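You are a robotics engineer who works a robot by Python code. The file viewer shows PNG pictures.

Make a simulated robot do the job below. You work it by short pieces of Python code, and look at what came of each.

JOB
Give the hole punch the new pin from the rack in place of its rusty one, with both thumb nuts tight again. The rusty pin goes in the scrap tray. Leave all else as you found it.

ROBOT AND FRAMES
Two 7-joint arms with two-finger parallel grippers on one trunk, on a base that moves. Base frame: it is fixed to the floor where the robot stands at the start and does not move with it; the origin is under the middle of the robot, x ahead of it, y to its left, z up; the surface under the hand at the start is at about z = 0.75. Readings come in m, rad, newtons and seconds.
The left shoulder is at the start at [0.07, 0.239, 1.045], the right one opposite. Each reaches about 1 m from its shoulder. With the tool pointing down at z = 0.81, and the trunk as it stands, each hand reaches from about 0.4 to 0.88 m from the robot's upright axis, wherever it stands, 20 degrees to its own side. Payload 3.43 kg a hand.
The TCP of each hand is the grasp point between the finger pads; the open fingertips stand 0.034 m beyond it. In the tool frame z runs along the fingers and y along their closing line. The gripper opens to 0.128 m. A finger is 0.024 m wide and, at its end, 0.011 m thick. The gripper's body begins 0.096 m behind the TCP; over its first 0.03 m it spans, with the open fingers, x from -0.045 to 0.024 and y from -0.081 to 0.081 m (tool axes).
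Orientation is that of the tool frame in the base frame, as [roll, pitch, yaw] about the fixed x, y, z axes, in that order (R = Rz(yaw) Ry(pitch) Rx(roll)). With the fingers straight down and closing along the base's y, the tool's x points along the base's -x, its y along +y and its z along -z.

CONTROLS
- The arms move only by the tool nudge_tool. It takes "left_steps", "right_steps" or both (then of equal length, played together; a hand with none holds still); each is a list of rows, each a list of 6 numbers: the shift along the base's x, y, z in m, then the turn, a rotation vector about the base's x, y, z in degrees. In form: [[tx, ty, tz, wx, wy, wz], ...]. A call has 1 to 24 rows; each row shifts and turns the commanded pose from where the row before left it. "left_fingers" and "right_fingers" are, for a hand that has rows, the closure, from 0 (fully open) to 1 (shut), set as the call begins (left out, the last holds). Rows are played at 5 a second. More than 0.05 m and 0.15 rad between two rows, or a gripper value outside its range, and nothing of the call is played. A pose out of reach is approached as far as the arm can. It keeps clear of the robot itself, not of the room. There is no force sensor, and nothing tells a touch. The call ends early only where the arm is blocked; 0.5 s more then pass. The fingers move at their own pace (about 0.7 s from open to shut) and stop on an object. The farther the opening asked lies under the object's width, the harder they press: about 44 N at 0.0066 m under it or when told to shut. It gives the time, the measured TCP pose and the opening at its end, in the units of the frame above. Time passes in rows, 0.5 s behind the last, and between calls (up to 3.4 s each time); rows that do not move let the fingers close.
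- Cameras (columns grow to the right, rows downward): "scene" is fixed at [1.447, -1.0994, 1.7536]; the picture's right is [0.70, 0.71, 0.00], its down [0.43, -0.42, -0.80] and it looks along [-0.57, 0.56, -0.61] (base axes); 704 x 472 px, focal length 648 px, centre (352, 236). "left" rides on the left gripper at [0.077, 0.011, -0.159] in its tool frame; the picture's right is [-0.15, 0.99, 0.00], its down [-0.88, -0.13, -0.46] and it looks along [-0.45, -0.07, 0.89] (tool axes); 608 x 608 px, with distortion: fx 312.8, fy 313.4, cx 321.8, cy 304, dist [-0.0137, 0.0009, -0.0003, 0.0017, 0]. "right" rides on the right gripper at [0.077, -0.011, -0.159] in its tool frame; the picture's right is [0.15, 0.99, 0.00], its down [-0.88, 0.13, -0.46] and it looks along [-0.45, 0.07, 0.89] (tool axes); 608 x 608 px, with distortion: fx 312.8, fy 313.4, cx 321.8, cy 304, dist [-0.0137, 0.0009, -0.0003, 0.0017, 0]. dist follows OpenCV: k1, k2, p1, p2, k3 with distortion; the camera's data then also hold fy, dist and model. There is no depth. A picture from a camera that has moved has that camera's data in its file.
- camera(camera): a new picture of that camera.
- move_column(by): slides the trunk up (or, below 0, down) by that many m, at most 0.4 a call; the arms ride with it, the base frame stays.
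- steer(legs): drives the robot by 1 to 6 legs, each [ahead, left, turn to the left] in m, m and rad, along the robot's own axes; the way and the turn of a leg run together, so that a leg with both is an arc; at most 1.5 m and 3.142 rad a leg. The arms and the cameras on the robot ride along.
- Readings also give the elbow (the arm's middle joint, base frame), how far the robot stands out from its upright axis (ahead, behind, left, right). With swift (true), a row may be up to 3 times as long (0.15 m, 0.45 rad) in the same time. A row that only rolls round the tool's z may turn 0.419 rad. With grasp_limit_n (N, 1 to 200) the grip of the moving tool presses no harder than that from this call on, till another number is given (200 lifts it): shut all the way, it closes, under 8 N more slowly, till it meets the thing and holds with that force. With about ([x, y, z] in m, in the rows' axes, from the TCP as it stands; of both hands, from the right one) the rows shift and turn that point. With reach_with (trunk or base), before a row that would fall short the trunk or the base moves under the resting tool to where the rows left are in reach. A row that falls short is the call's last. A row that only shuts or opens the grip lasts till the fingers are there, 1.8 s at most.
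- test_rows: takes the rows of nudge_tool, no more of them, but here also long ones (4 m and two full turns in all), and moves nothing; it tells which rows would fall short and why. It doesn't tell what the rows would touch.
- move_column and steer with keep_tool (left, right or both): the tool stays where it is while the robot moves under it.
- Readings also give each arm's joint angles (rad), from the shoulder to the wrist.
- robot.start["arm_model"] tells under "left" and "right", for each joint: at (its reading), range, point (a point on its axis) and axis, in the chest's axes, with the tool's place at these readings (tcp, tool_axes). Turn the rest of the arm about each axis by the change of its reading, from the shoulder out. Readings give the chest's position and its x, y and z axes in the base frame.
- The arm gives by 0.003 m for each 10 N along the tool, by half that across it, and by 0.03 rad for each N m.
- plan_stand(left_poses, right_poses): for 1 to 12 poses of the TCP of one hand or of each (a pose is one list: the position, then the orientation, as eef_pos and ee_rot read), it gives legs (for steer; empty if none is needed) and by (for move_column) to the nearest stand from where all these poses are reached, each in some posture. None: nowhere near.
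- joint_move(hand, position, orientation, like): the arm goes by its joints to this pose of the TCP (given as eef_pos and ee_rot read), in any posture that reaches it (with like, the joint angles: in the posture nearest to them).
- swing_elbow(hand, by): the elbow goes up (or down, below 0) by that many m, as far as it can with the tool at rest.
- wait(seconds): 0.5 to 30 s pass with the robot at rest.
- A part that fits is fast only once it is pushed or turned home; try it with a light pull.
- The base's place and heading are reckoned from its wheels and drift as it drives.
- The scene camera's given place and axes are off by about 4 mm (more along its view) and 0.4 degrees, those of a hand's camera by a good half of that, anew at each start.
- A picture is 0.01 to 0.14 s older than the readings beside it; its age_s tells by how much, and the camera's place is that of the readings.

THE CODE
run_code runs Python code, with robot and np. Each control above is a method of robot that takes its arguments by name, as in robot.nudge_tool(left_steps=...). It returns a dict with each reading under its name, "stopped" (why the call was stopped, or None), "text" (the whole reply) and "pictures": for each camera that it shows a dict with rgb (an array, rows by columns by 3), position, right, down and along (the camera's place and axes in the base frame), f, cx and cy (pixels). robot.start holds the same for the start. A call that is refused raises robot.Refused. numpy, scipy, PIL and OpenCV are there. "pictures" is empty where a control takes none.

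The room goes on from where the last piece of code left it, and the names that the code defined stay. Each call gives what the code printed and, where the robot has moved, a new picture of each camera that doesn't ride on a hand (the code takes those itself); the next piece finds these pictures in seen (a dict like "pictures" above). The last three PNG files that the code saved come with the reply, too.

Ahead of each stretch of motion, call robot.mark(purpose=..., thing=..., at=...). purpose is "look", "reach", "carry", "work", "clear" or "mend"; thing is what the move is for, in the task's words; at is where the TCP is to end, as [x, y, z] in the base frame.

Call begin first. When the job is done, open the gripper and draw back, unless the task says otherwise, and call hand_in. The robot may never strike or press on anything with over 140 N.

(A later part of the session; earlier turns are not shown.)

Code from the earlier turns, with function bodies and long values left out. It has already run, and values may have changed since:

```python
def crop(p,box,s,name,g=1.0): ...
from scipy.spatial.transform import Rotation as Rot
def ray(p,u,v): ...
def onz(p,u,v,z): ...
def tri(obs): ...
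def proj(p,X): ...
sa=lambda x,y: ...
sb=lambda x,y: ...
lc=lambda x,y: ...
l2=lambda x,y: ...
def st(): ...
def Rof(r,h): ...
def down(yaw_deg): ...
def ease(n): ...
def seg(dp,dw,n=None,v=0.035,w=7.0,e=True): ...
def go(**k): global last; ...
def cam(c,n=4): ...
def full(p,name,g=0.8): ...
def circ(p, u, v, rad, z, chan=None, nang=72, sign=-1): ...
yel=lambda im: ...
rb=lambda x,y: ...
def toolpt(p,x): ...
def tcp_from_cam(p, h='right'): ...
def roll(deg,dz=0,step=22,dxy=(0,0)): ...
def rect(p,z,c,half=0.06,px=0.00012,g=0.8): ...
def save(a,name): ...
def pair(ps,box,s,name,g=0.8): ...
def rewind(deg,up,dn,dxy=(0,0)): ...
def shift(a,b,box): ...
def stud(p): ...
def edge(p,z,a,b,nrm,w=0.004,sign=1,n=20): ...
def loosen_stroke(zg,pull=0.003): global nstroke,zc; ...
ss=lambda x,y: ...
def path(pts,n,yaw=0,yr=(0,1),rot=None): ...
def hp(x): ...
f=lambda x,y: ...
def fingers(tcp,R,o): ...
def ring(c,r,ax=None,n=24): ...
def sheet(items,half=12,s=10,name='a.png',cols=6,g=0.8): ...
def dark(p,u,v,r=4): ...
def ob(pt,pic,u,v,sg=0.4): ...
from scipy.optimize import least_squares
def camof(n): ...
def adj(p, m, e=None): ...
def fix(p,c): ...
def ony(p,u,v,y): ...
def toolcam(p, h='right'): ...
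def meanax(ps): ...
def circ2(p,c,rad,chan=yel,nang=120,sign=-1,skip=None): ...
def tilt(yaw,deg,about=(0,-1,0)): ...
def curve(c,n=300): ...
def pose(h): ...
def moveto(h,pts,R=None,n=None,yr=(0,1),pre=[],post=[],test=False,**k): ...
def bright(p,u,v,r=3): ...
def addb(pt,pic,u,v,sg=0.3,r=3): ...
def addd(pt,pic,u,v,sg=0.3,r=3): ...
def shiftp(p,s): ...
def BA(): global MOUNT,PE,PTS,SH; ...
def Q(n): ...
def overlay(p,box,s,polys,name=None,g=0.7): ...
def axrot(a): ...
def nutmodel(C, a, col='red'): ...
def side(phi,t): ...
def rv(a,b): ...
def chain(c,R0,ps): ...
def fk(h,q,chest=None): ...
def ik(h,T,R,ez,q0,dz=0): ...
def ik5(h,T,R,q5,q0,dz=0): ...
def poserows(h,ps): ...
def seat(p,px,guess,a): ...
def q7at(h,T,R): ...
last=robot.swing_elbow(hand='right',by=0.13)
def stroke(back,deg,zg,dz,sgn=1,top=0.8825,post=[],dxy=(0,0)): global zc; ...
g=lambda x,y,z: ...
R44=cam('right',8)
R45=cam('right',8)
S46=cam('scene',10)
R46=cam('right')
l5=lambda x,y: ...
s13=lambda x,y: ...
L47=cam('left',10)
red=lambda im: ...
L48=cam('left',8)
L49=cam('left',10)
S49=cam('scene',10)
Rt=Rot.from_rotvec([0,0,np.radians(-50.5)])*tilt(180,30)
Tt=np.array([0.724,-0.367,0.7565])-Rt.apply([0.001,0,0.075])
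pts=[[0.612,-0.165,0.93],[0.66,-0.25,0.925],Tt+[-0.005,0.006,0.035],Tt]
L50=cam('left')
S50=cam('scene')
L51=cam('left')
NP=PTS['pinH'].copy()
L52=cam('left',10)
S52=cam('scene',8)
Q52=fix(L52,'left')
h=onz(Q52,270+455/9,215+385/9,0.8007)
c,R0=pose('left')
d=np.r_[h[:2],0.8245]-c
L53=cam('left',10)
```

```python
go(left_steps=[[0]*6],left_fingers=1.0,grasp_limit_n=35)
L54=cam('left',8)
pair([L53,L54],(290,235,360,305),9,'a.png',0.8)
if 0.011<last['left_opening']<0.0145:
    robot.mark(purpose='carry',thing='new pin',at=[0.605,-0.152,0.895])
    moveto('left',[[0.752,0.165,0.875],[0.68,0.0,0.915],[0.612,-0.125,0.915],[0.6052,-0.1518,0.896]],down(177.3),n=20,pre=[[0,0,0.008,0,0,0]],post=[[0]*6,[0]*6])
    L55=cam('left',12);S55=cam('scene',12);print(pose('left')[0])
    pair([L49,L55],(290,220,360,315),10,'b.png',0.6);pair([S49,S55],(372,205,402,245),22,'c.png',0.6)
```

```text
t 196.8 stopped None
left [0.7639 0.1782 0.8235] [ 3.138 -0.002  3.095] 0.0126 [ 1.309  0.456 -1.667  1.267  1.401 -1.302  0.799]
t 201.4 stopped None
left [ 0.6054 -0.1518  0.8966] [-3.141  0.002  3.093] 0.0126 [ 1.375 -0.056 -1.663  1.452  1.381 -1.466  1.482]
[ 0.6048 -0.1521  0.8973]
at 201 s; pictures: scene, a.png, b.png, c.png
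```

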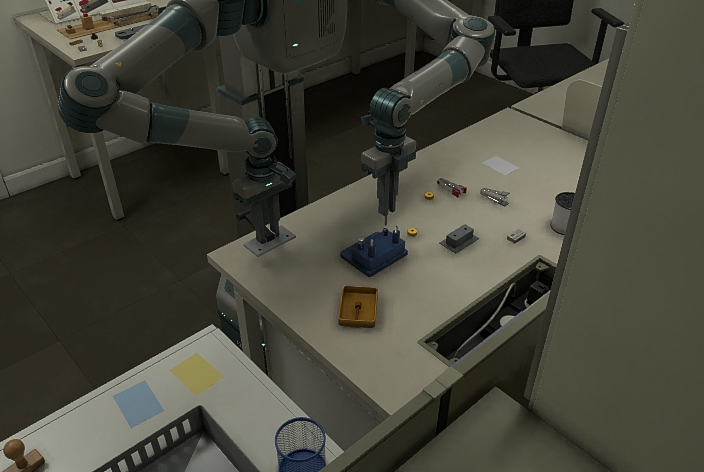

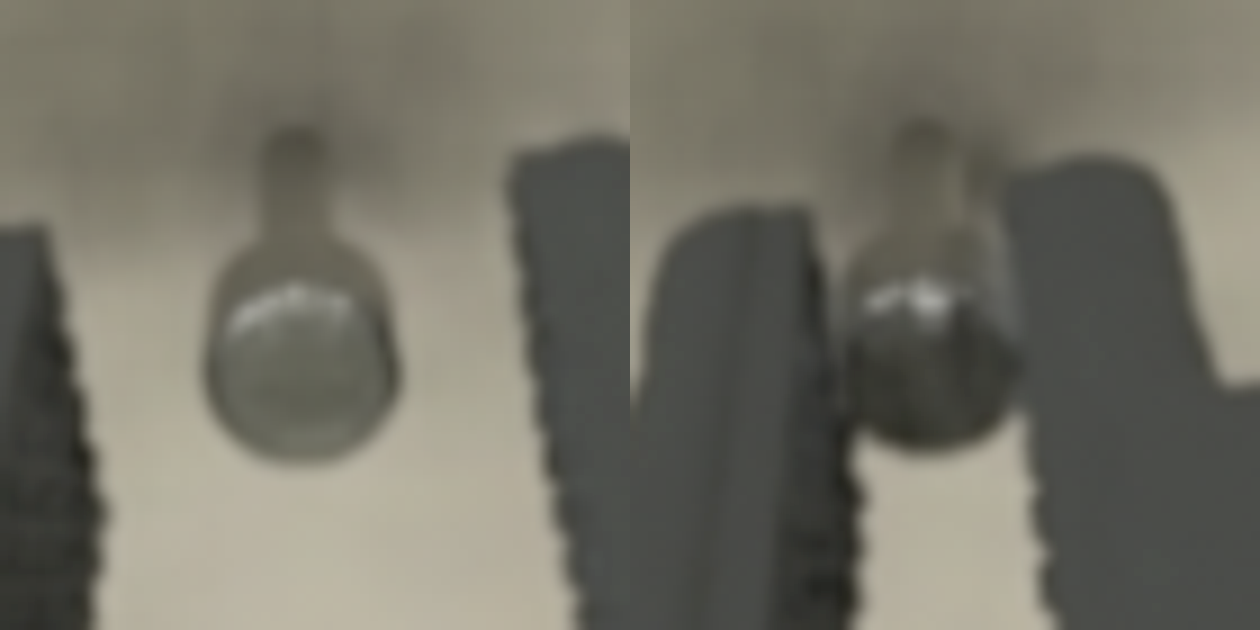

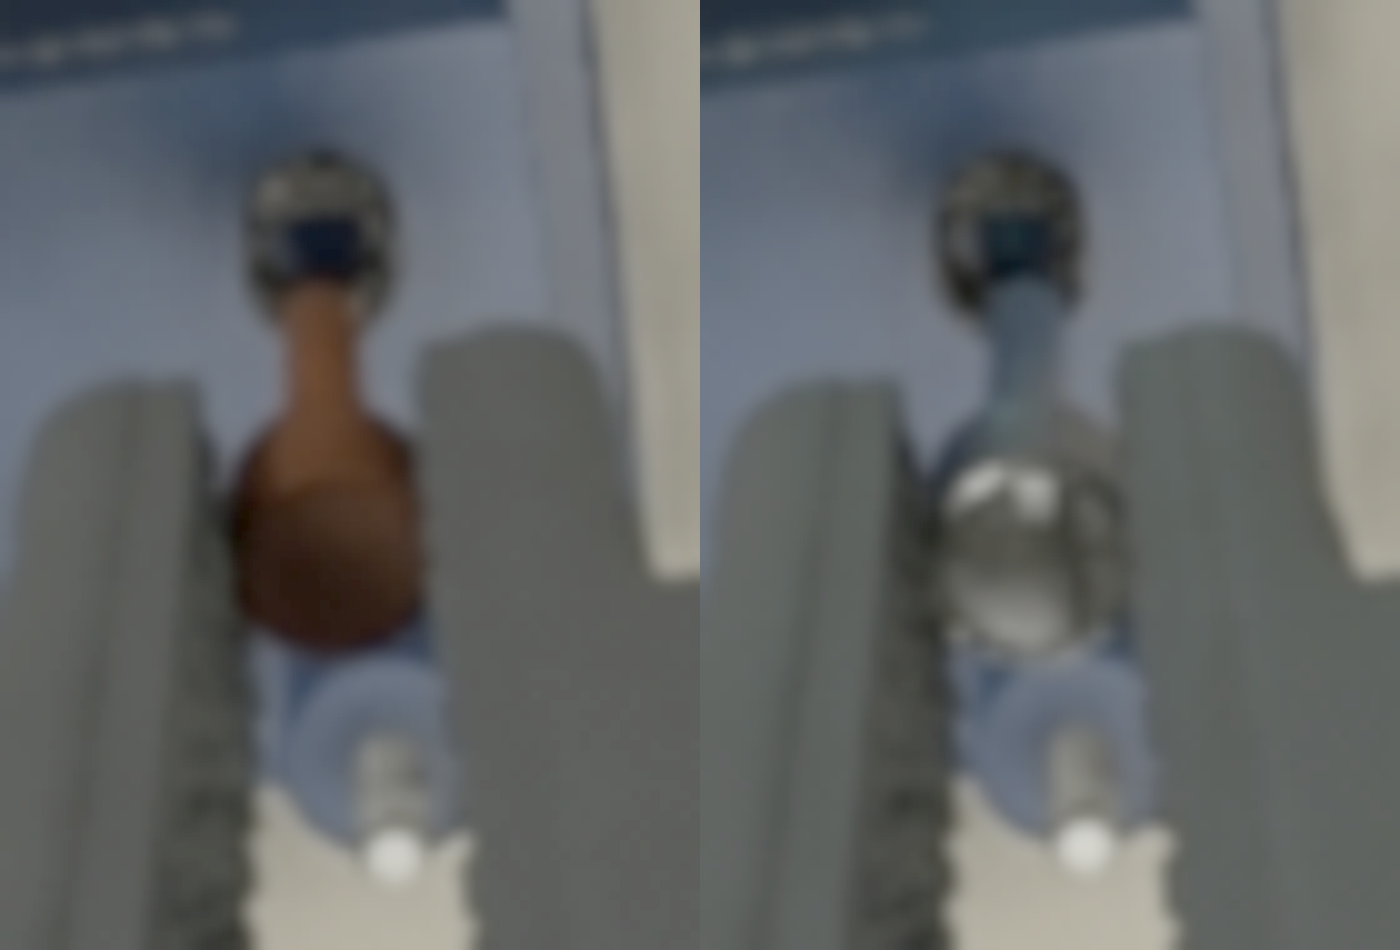

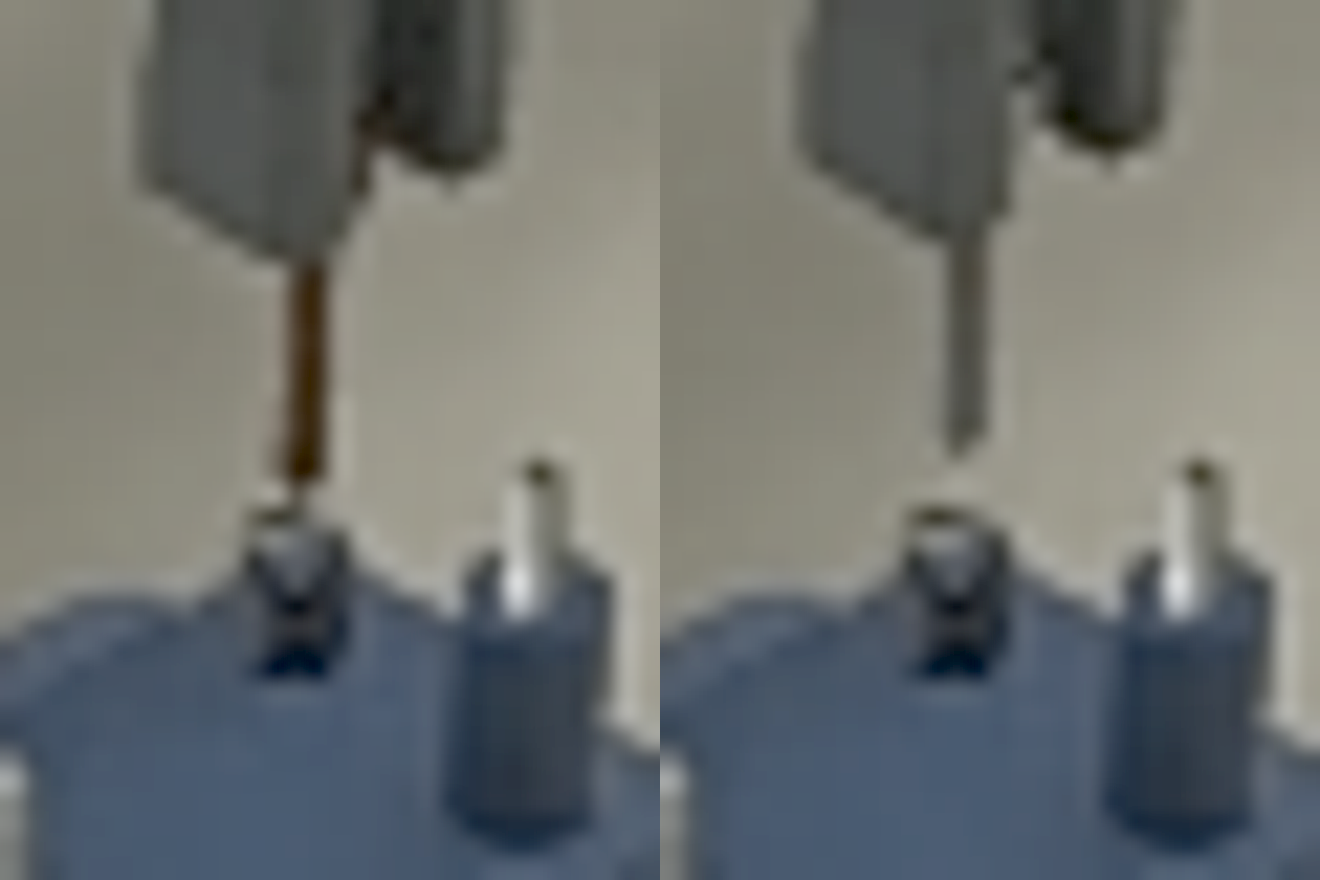

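```python
robot.mark(purpose='work',thing='new pin',at=[0.605,-0.152,0.847])
go(left_steps=[[0,-0.0006,-0.003,0,0,0]]+seg([0,0,-0.018],[0,0,0],5)+[[0]*6,[0]*6])
L56=cam('left',12);S56=cam('scene',12);print(pose('left')[0])
pair([L55,L56],(290,220,360,315),10,'b.png',0.6);pair([S55,S56],(372,205,402,245),22,'c.png',0.6)
q=fix(L56,'left');c,R0=pose('left');print('tip',c+R0.apply([0.0005,0,0.074]))
```

```text
t 203.1 stopped None
left [ 0.6061 -0.1533  0.8735] [-3.141  0.002  3.093] 0.0126 [ 1.344 -0.063 -1.681  1.429  1.353 -1.445  1.471]
[ 0.6053 -0.1536  0.8746]
tip [ 0.605  -0.1536  0.8006]
at 203 s; pictures: scene, b.png, c.png
```

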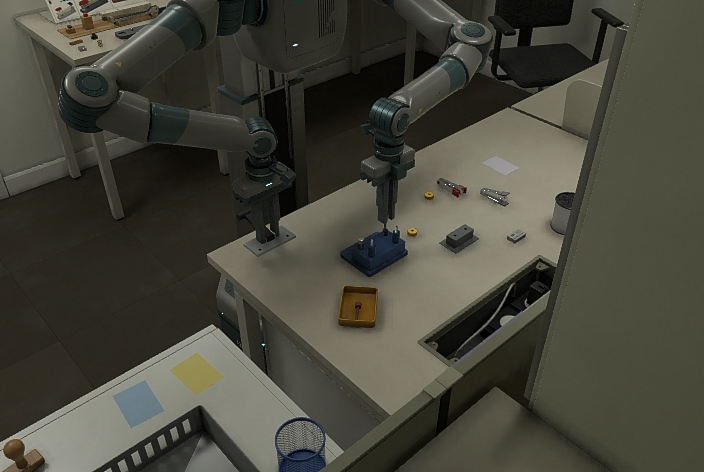

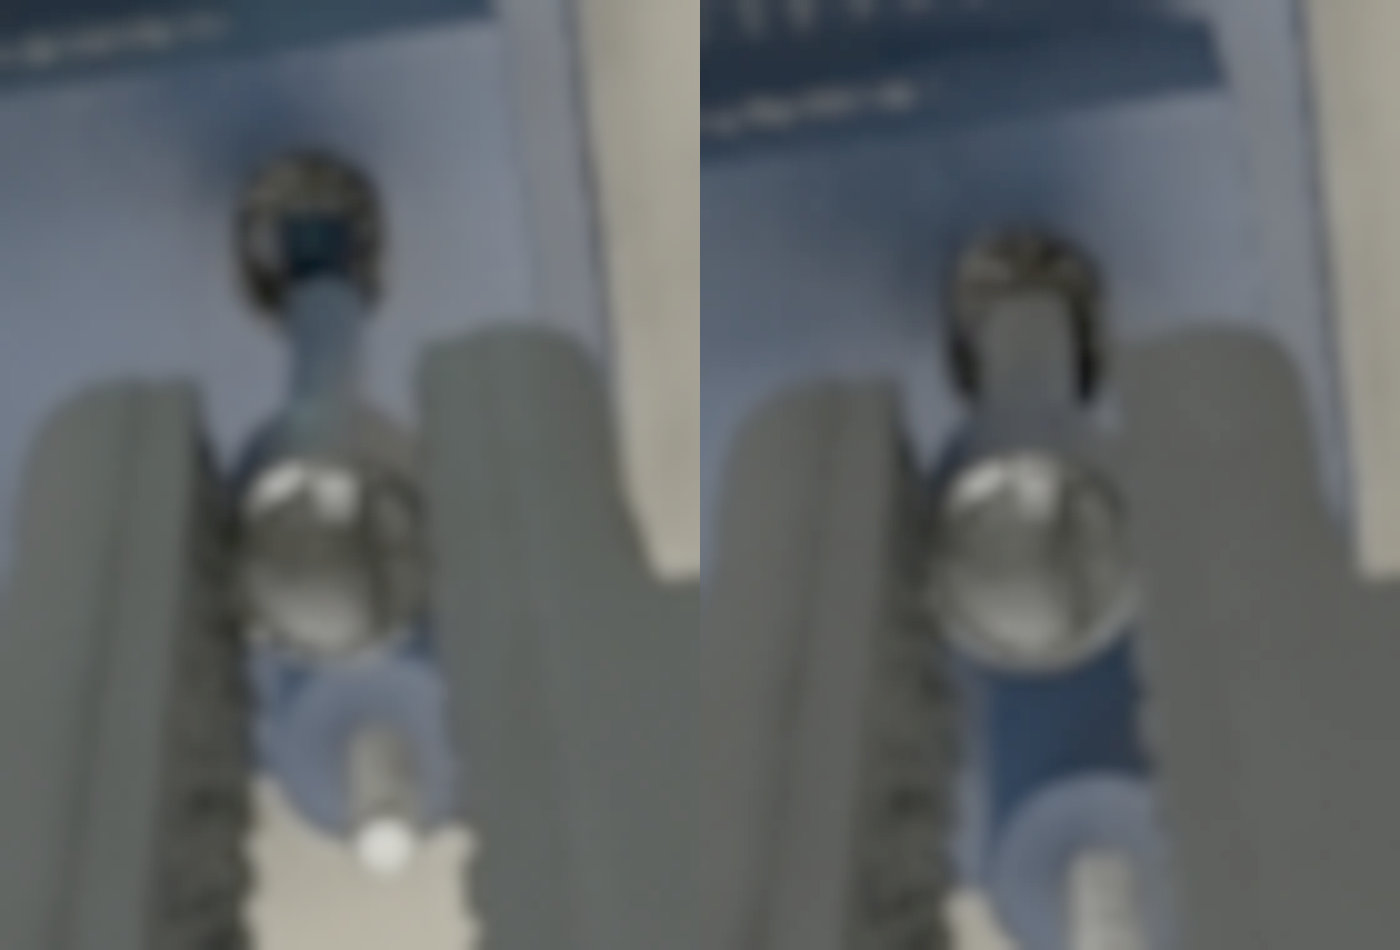

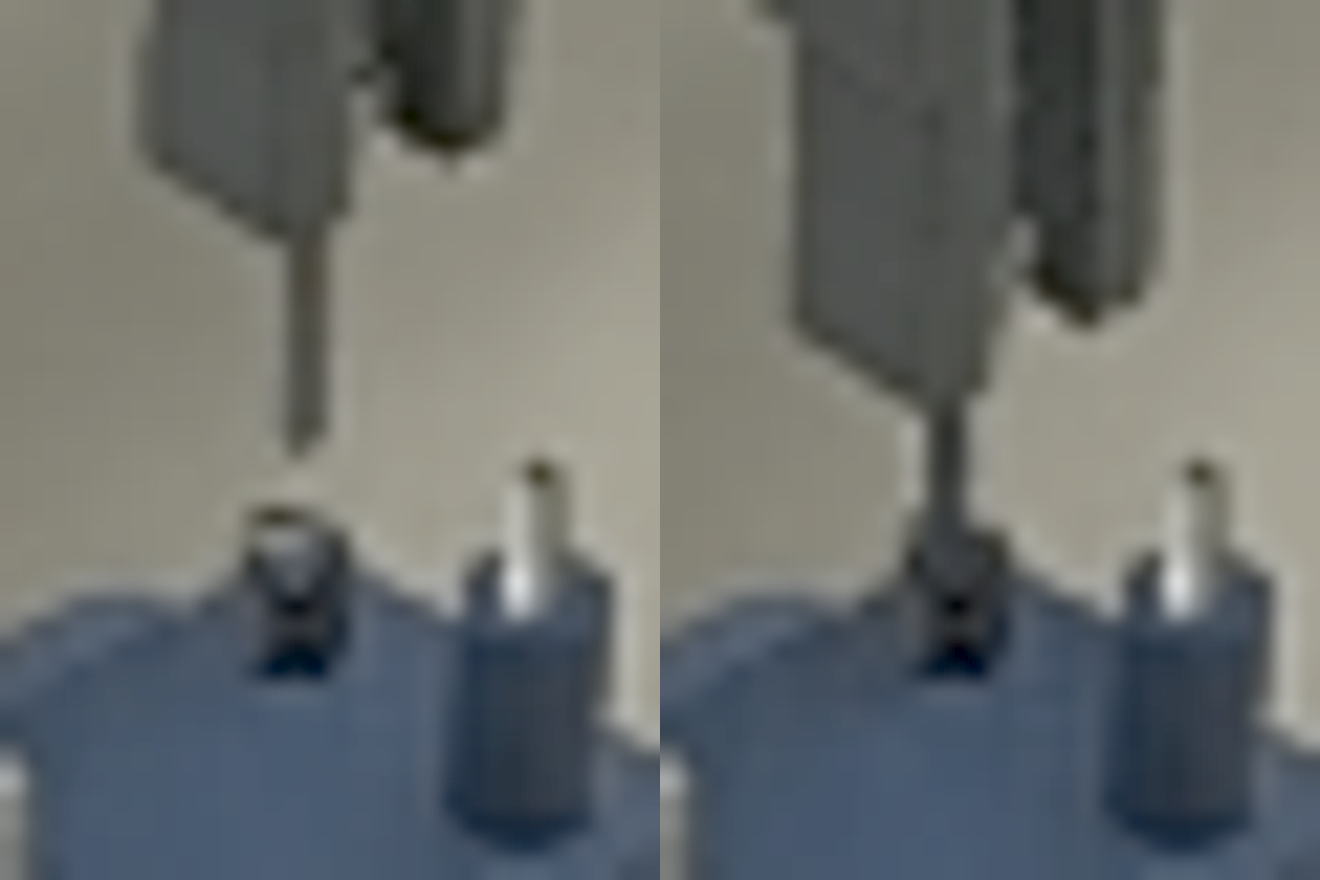

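```python
def locate(p,h,feats,show=None):
    q=fix(p,h);ob_=[]
    for k,kind in feats:
        u0,v0=proj(q,PTS[k])[0]
        uv=dark(p,u0,v0,5) if kind=='d' else bright(p,u0,v0,4)
        ob_.append((k,uv))
    def res(e):
        qq=adj(p,MOUNT[h],e);return np.r_[np.concatenate([(proj(qq,PTS[k])[0]-uv)/0.25 for k,uv in ob_]),e[:3]/0.001,e[3:]/0.002]
    s=least_squares(res,np.zeros(6),x_scale=0.001);qq=adj(p,MOUNT[h],s.x)
    T=toolcam(p,h);Rr=np.array([qq['right'],qq['down'],qq['along']]).T@np.array([T['right'],T['down'],T['along']]);t=qq['position']-Rr@T['position']
    if show is not None: show+= [(p,*uv,k) for k,uv in ob_]
    return t,Rot.from_matrix(Rr),s.fun[:-6].round(1)
sh=[]
for nm,p,z in [('L48',L48,0.061),('L49',L49,0.075),('L55',L55,0.075),('L56',L56,0.075)]:
    t,R,f=locate(p,'left',[('stL','b'),('pkL','d'),('h1','d'),('h2','d')],sh);print(nm,t,t+R.apply([0,0,z]),f)
sheet(sh,half=10,s=8,cols=8)
```

```text
code32:17: RuntimeWarning: invalid value encountered in scalar divide
  yy,xx=np.mgrid[v0:v0+2*r+1,u0:u0+2*r+1];u,v=(w*xx).sum()/w.sum()+.5,(w*yy).sum()/w.sum()+.5
Traceback (most recent call last):
  File "code86", line 16, in <module>
    t,R,f=locate(p,'left',[('stL','b'),('pkL','d'),('h1','d'),('h2','d')],sh);print(nm,t,t+R.apply([0,0,z]),f)
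          ~~~~~~^^^^^^^^^^^^^^^^^^^^^^^^^^^^^^^^^^^^^^^^^^^^^^^^^^^^^^^^^^^^^
  File "code86", line 6, in locate
    uv=dark(p,u0,v0,5) if kind=='d' else bright(p,u0,v0,4)
                                         ~~~~~~^^^^^^^^^^^
  File "code39", line 9, in bright
    q=dict(p);q['rgb']=255-p['rgb'];return dark(q,u,v,r)
                                           ~~~~^^^^^^^^^
  File "code32", line 16, in dark
    u0,v0=int(u)-r,int(v)-r;w=g[v0:v0+2*r+1,u0:u0+2*r+1];w=np.clip(np.median(w)-w-5,0,None)
          ~~~^^^
ValueError: cannot convert float NaN to integer
at 203 s; pictures: none, as the robot has not moved
```

```python
sh=[]
for p in (L47,L48,L49,L55,L56):
    q=fix(p,'left')
    for k in ('stL','pkL','good','rusty'): sh.append((p,*proj(q,PTS[k])[0],k))
sheet(sh,half=14,s=9,cols=4)
```

```text
at 203 s; pictures: a.png
```

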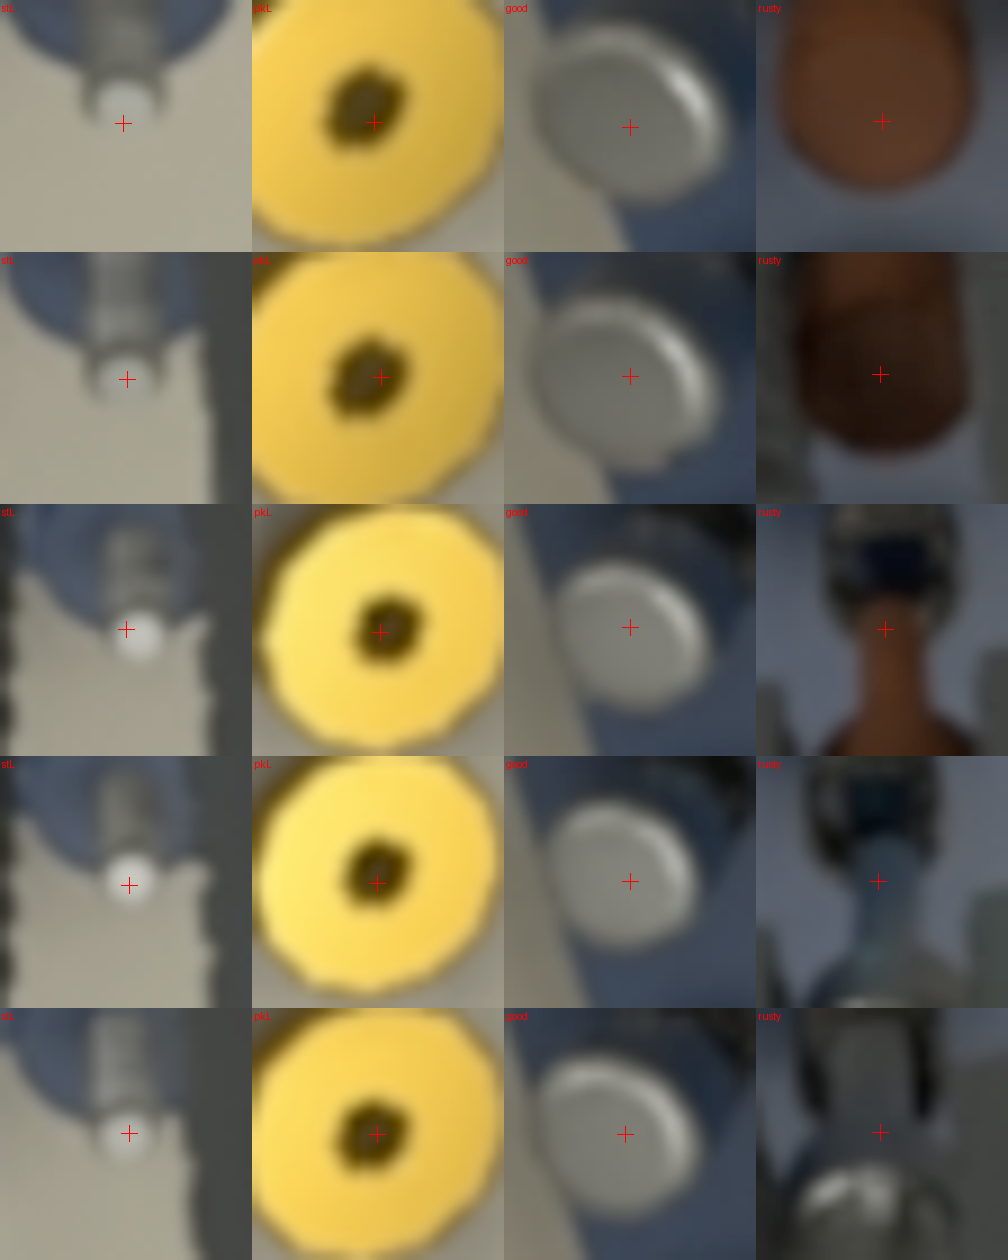

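```python
def toolpose(p,h):
    qq=fix(p,h);T=toolcam(p,h)
    Rr=np.array([qq['right'],qq['down'],qq['along']]).T@np.array([T['right'],T['down'],T['along']]);return qq['position']-Rr@T['position'],Rot.from_matrix(Rr)
for nm,p in [('L48',L48),('L49',L49),('L55',L55),('L56',L56)]:
    t,R=toolpose(p,'left');print(nm,t,'head',t+R.apply([0,0,0.025]),'tip',t+R.apply([0,0,0.075]))
T=toolcam(L56,'left');print('head in tool',onz(T,290+33,220+56.2,0.0245),'tip edge',onz(T,290+32.3,220+27.7,0.0745))
q=fix(L55,'left');print('hole',onz(q,290+31.3,220+24,0.793),onz(fix(L49,'left'),290+32.2,220+24.2,0.793))
q=fix(L56,'left')
overlay(q,(295,230,350,300),14,[(ring([0.6049,-0.152,0.807],0.0065),'red'),(ring([0.6049,-0.152,0.793],0.0065),'lime'),(ring([0.6049,-0.152,0.793],0.003),'cyan')],'a.png',0.6)
```

```text
L48 [ 0.6054 -0.1521  0.8468] head [ 0.6054 -0.1522  0.8218] tip [ 0.6054 -0.1524  0.7718]
L49 [ 0.6057 -0.1512  0.8958] head [ 0.6057 -0.1513  0.8708] tip [ 0.6057 -0.1515  0.8208]
L55 [ 0.6042 -0.1516  0.8978] head [ 0.6042 -0.1515  0.8728] tip [ 0.6042 -0.1514  0.8228]
L56 [ 0.6045 -0.1531  0.8757] head [ 0.6046 -0.153   0.8507] tip [ 0.6047 -0.1528  0.8007]
head in tool [0.0008 0.0003 0.0245] tip edge [0.0037 0.0006 0.0745]
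hole [ 0.6064 -0.1523  0.793 ] [ 0.6076 -0.1518  0.793 ]
at 203 s; pictures: a.png
```

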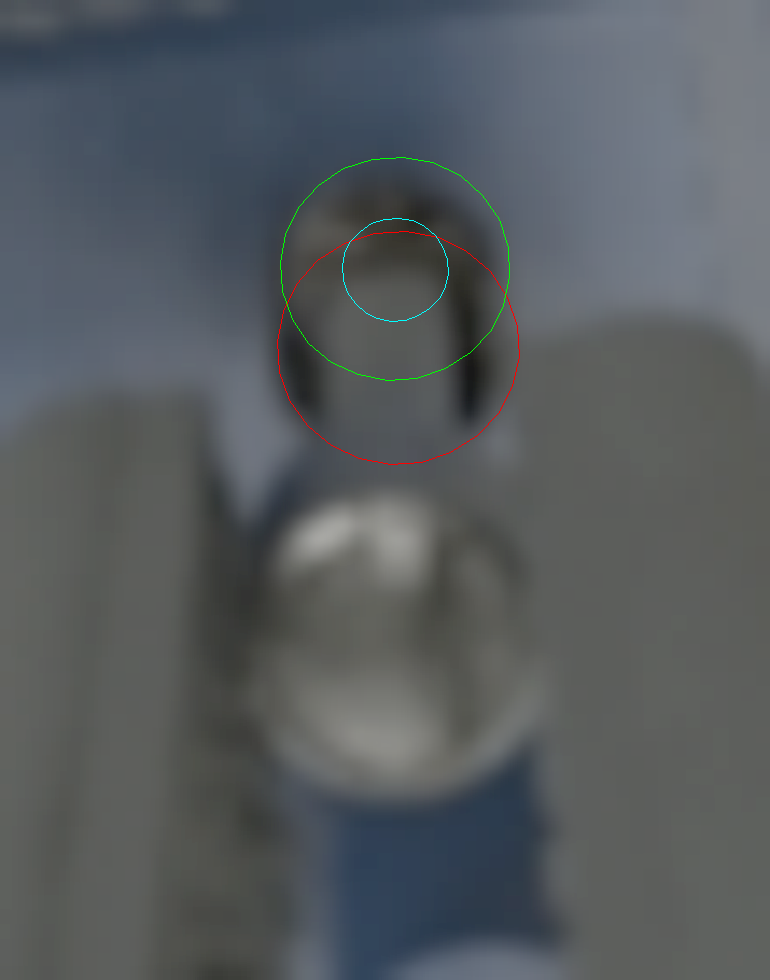

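```python
go(left_steps=[[0.0014,0.0002,-0.001,0,0,0]]+seg([0,0,-0.013],[0,0,0],5)+[[0]*6,[0]*6])
L57=cam('left',12);S57=cam('scene',12);print(toolpose(L57,'left')[0],pose('left')[0])
pair([L56,L57],(290,220,360,315),10,'b.png',0.6);pair([S56,S57],(372,205,402,245),22,'c.png',0.6)
```

```text
t 204.8 stopped None
left [ 0.6064 -0.1513  0.8609] [-3.14   0.002  3.093] 0.0126 [ 1.325 -0.063 -1.689  1.414  1.335 -1.429  1.461]
[ 0.6063 -0.1522  0.8609] [ 0.6063 -0.152   0.8609]
at 205 s; pictures: scene, b.png, c.png
```

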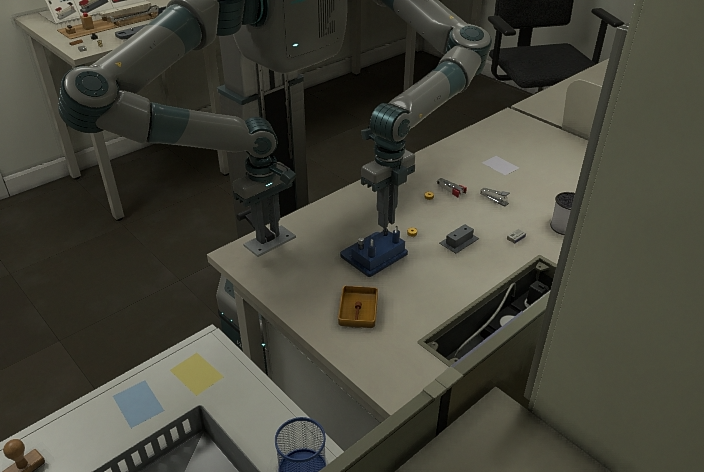

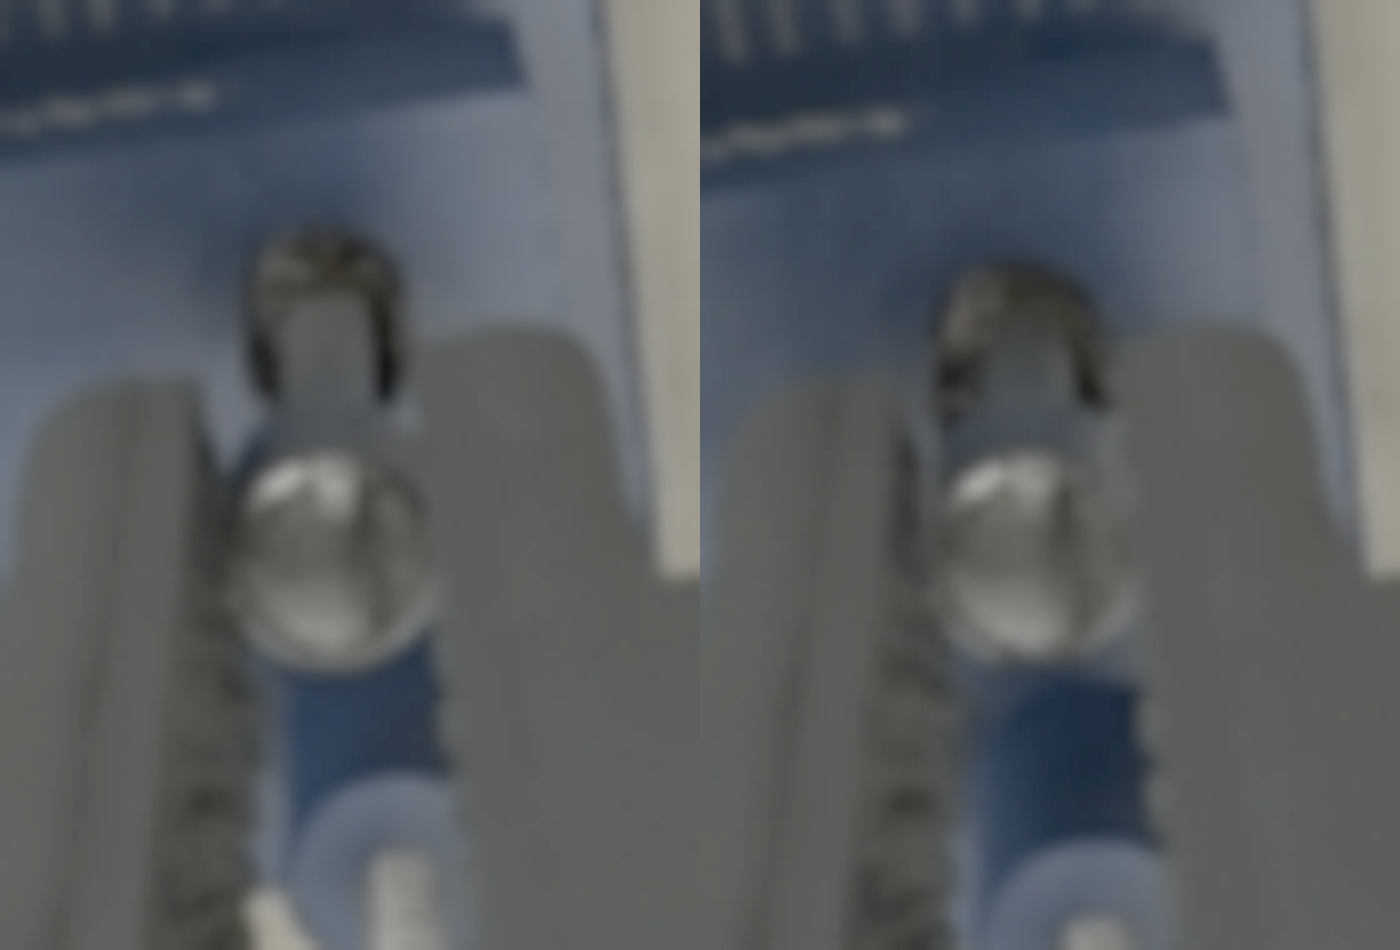

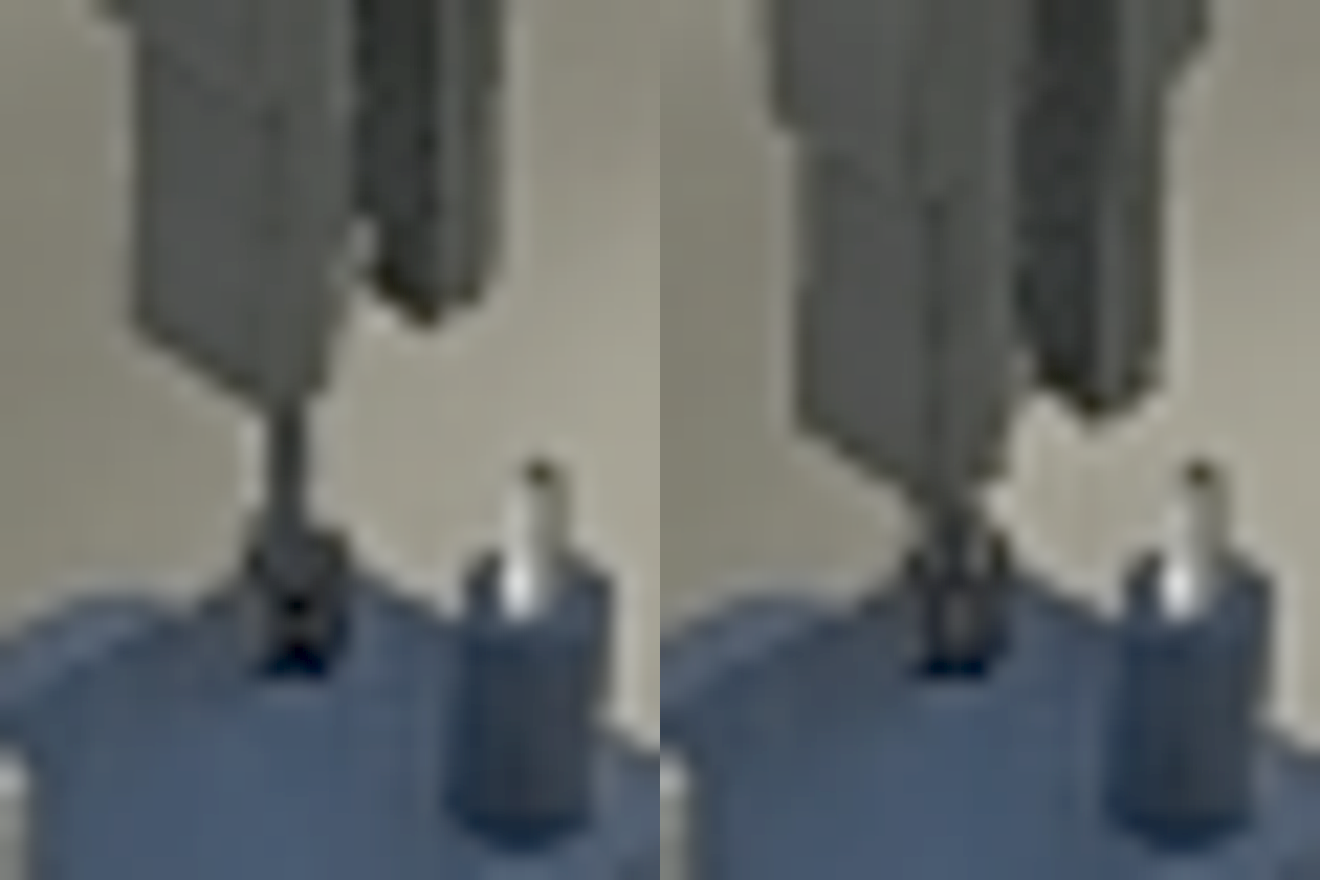

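```python
go(left_steps=seg([-0.0003,0,-0.0165],[0,0,0],5)+[[0]*6,[0]*6])
L58=cam('left',12);S58=cam('scene',12);print(toolpose(L58,'left')[0],pose('left')[0])
pair([L48,L58],(290,220,360,315),10,'b.png',0.6)
```

```text
t 206.3 stopped None
left [ 0.6061 -0.1519  0.8439] [-3.138  0.004  3.095] 0.0126 [ 1.306 -0.066 -1.716  1.398  1.323 -1.4    1.457]
[ 0.6046 -0.1527  0.8452] [ 0.6055 -0.1526  0.8446]
at 206 s; pictures: scene, b.png
```

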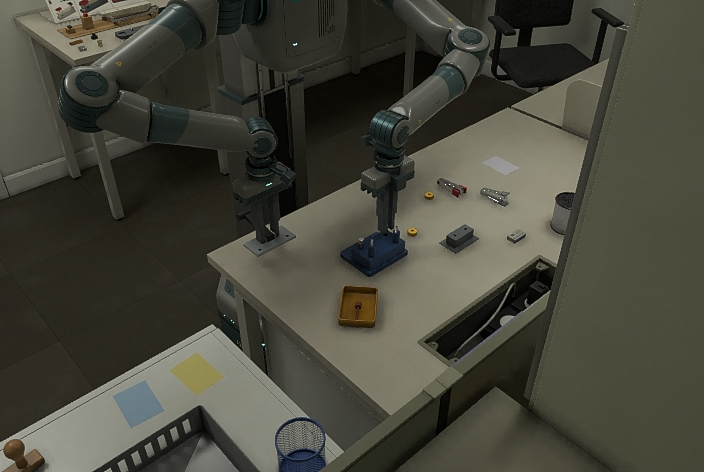

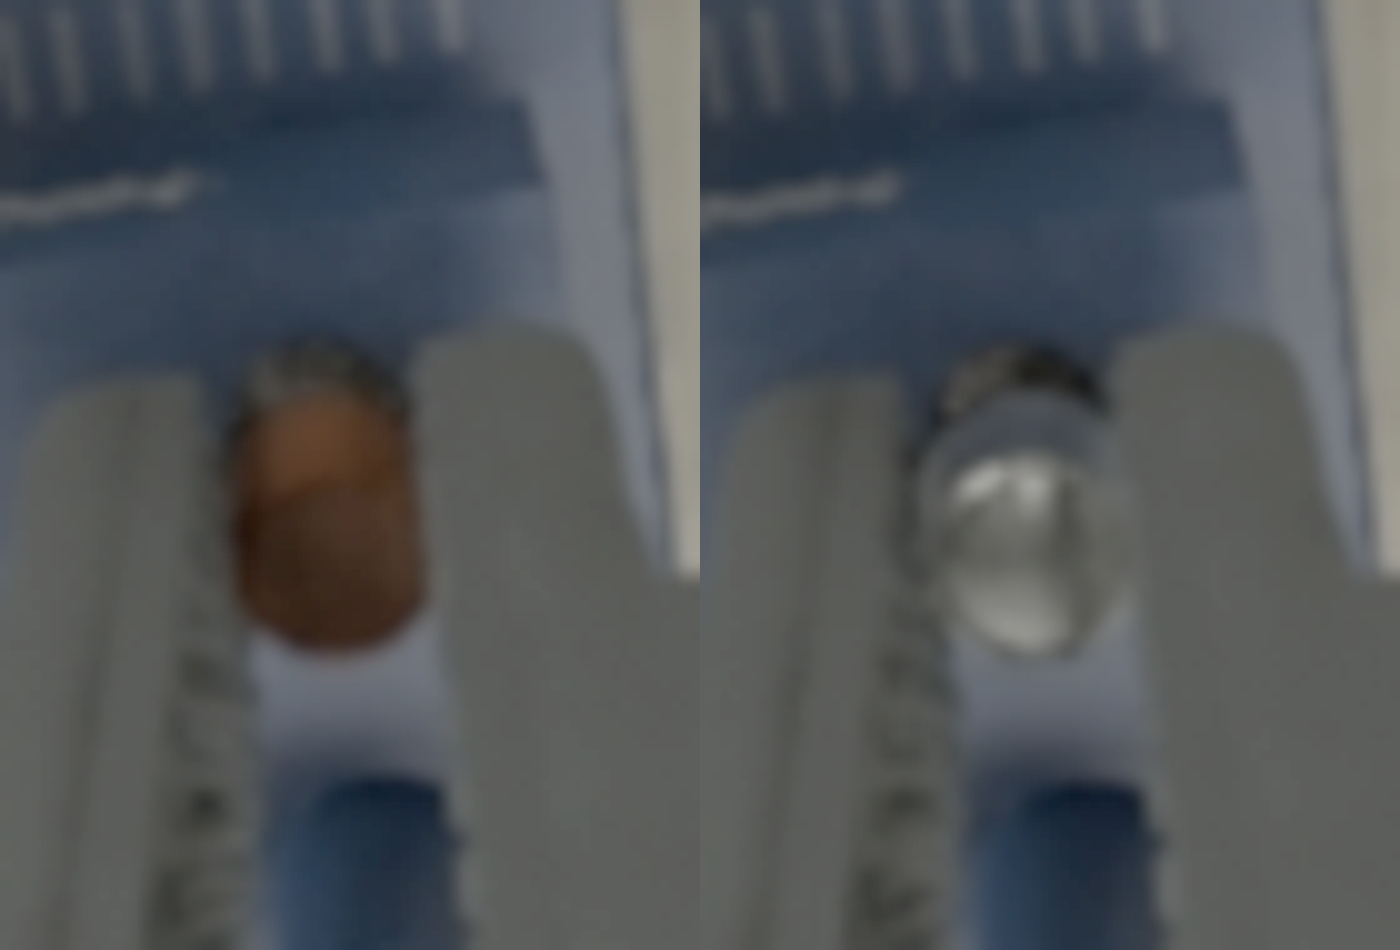

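```python
robot.mark(purpose='clear',thing='new pin',at=[0.66,0.32,0.97])
go(left_steps=[[0,0,0.001,0,0,0],[0]*6],left_fingers=0.74)
moveto('left',[[0.607,-0.145,0.91],[0.63,0.05,0.96],[0.66,0.32,0.97]],n=16,pre=[[0,0,0.012,0,0,0]])
S59=cam('scene',12);R59=cam('right',8)
pair([S46,S59],(350,215,412,262),12,'a.png',0.6);pair([R45,R59],(230,190,420,330),4,'b.png',0.8)
for p in (R44,R45,R46,R59): print(dark(p,264.5,233,7),dark(p,387,252,7))
```

```text
t 207.0 stopped None
left [ 0.6061 -0.1518  0.8444] [-3.14   0.002  3.095] 0.0336 [ 1.306 -0.066 -1.716  1.398  1.323 -1.401  1.457]
t 211.4 stopped None
left [0.662  0.3216 0.969 ] [-3.138  0.002  3.095] 0.0336 [ 1.504  0.925 -1.614  1.812  1.504 -1.482  0.843]
(np.float64(267.40944411237297), np.float64(232.91661685594738)) (np.float64(384.22800402212164), np.float64(251.9454499748617))
(np.float64(264.02912751677854), np.float64(233.57221476510065)) (np.float64(387.4379939209727), np.float64(252.3710233029382))
(np.float64(262.66398055768735), np.float64(235.74609874648246)) (np.float64(388.55890355053737), np.float64(254.38790640729155))
(np.float64(262.62634013033426), np.float64(235.83697708639903)) (np.float64(388.461738677772), np.float64(254.38183237896928))
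at 211 s; pictures: scene, a.png, b.png
```

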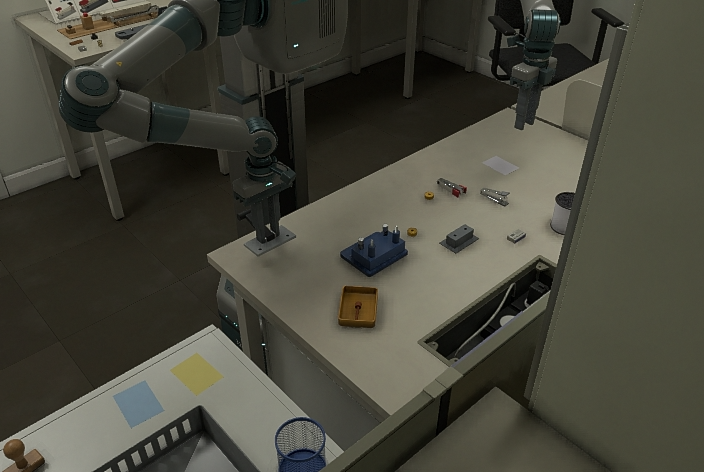

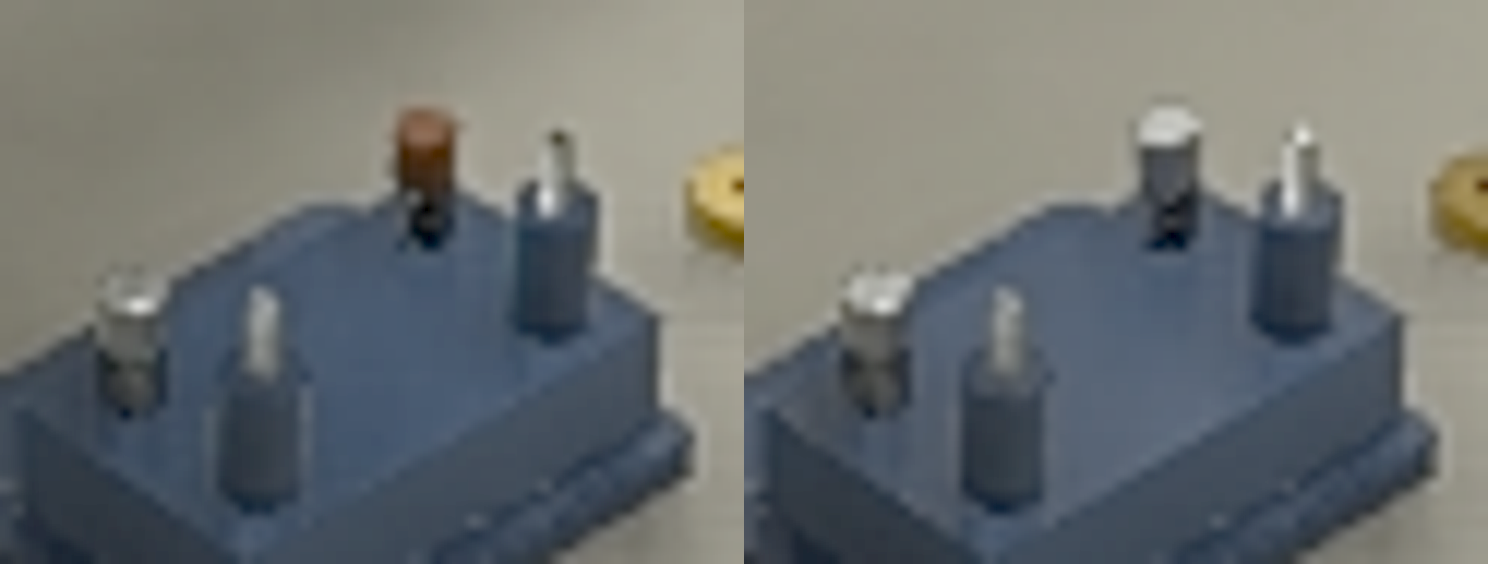

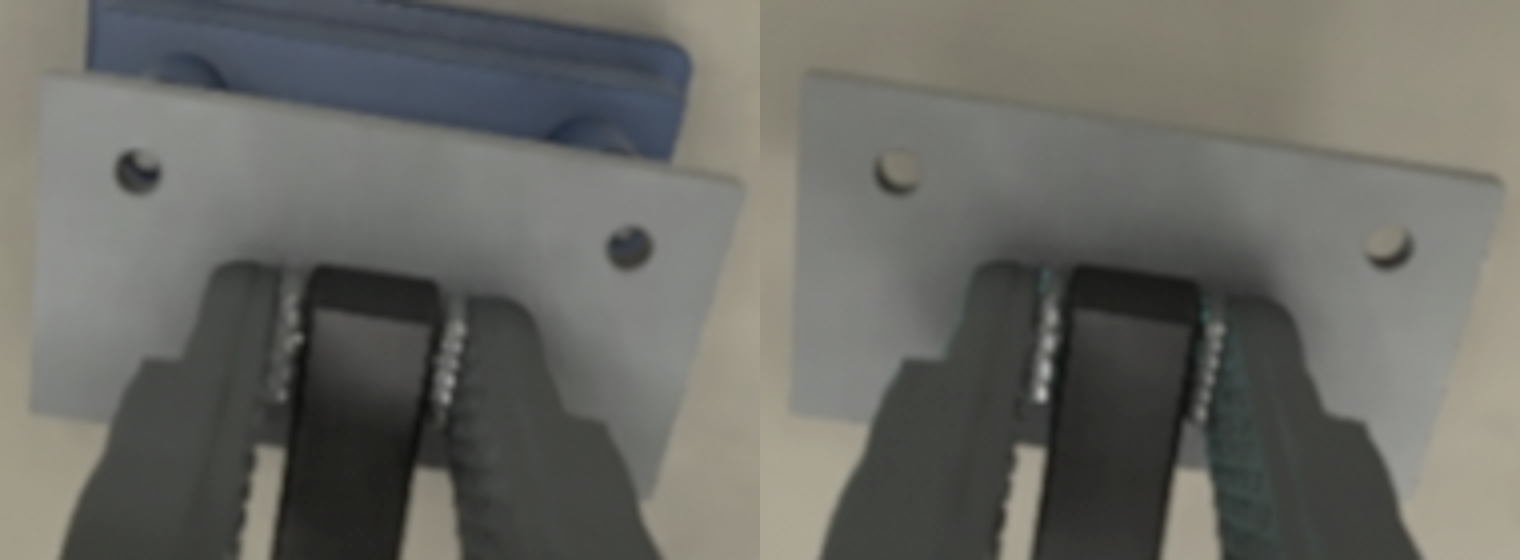

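```python
t44,Rr44=toolpose(R44,'right');t45,Rr45=toolpose(R45,'right');print(t44,t45,Rr44.as_euler('xyz'),Rr45.as_euler('xyz'))
robot.mark(purpose='carry',thing='plate with the lever',at=[0.6155,-0.193,0.8635])
moveto('right',[[0.50,-0.31,0.89],[0.59,-0.215,0.903],[0.6155,-0.193,0.8855]],n=15,post=[[0]*6,[0]*6])
R60=cam('right',10);t,R=toolpose(R60,'right');print(t,R.as_euler('xyz'),pose('right')[0])
pair([R45,R60],(230,170,420,290),4,'a.png',0.6)
```

```text
[ 0.6164 -0.1936  0.8645] [ 0.6154 -0.1917  0.882 ] [-3.1405 -0.0006 -0.0475] [-3.1396  0.0007 -0.0511]
t 215.7 stopped None
right [ 0.6144 -0.1937  0.8843] [ 3.141 -0.007 -0.049] 0.0292 [ 1.354  0.723 -1.67   1.937 -1.822  1.401  1.295]
[ 0.6134 -0.1936  0.8839] [-3.1414 -0.0067 -0.0489] [ 0.6139 -0.1937  0.8841]
at 216 s; pictures: scene, a.png
```

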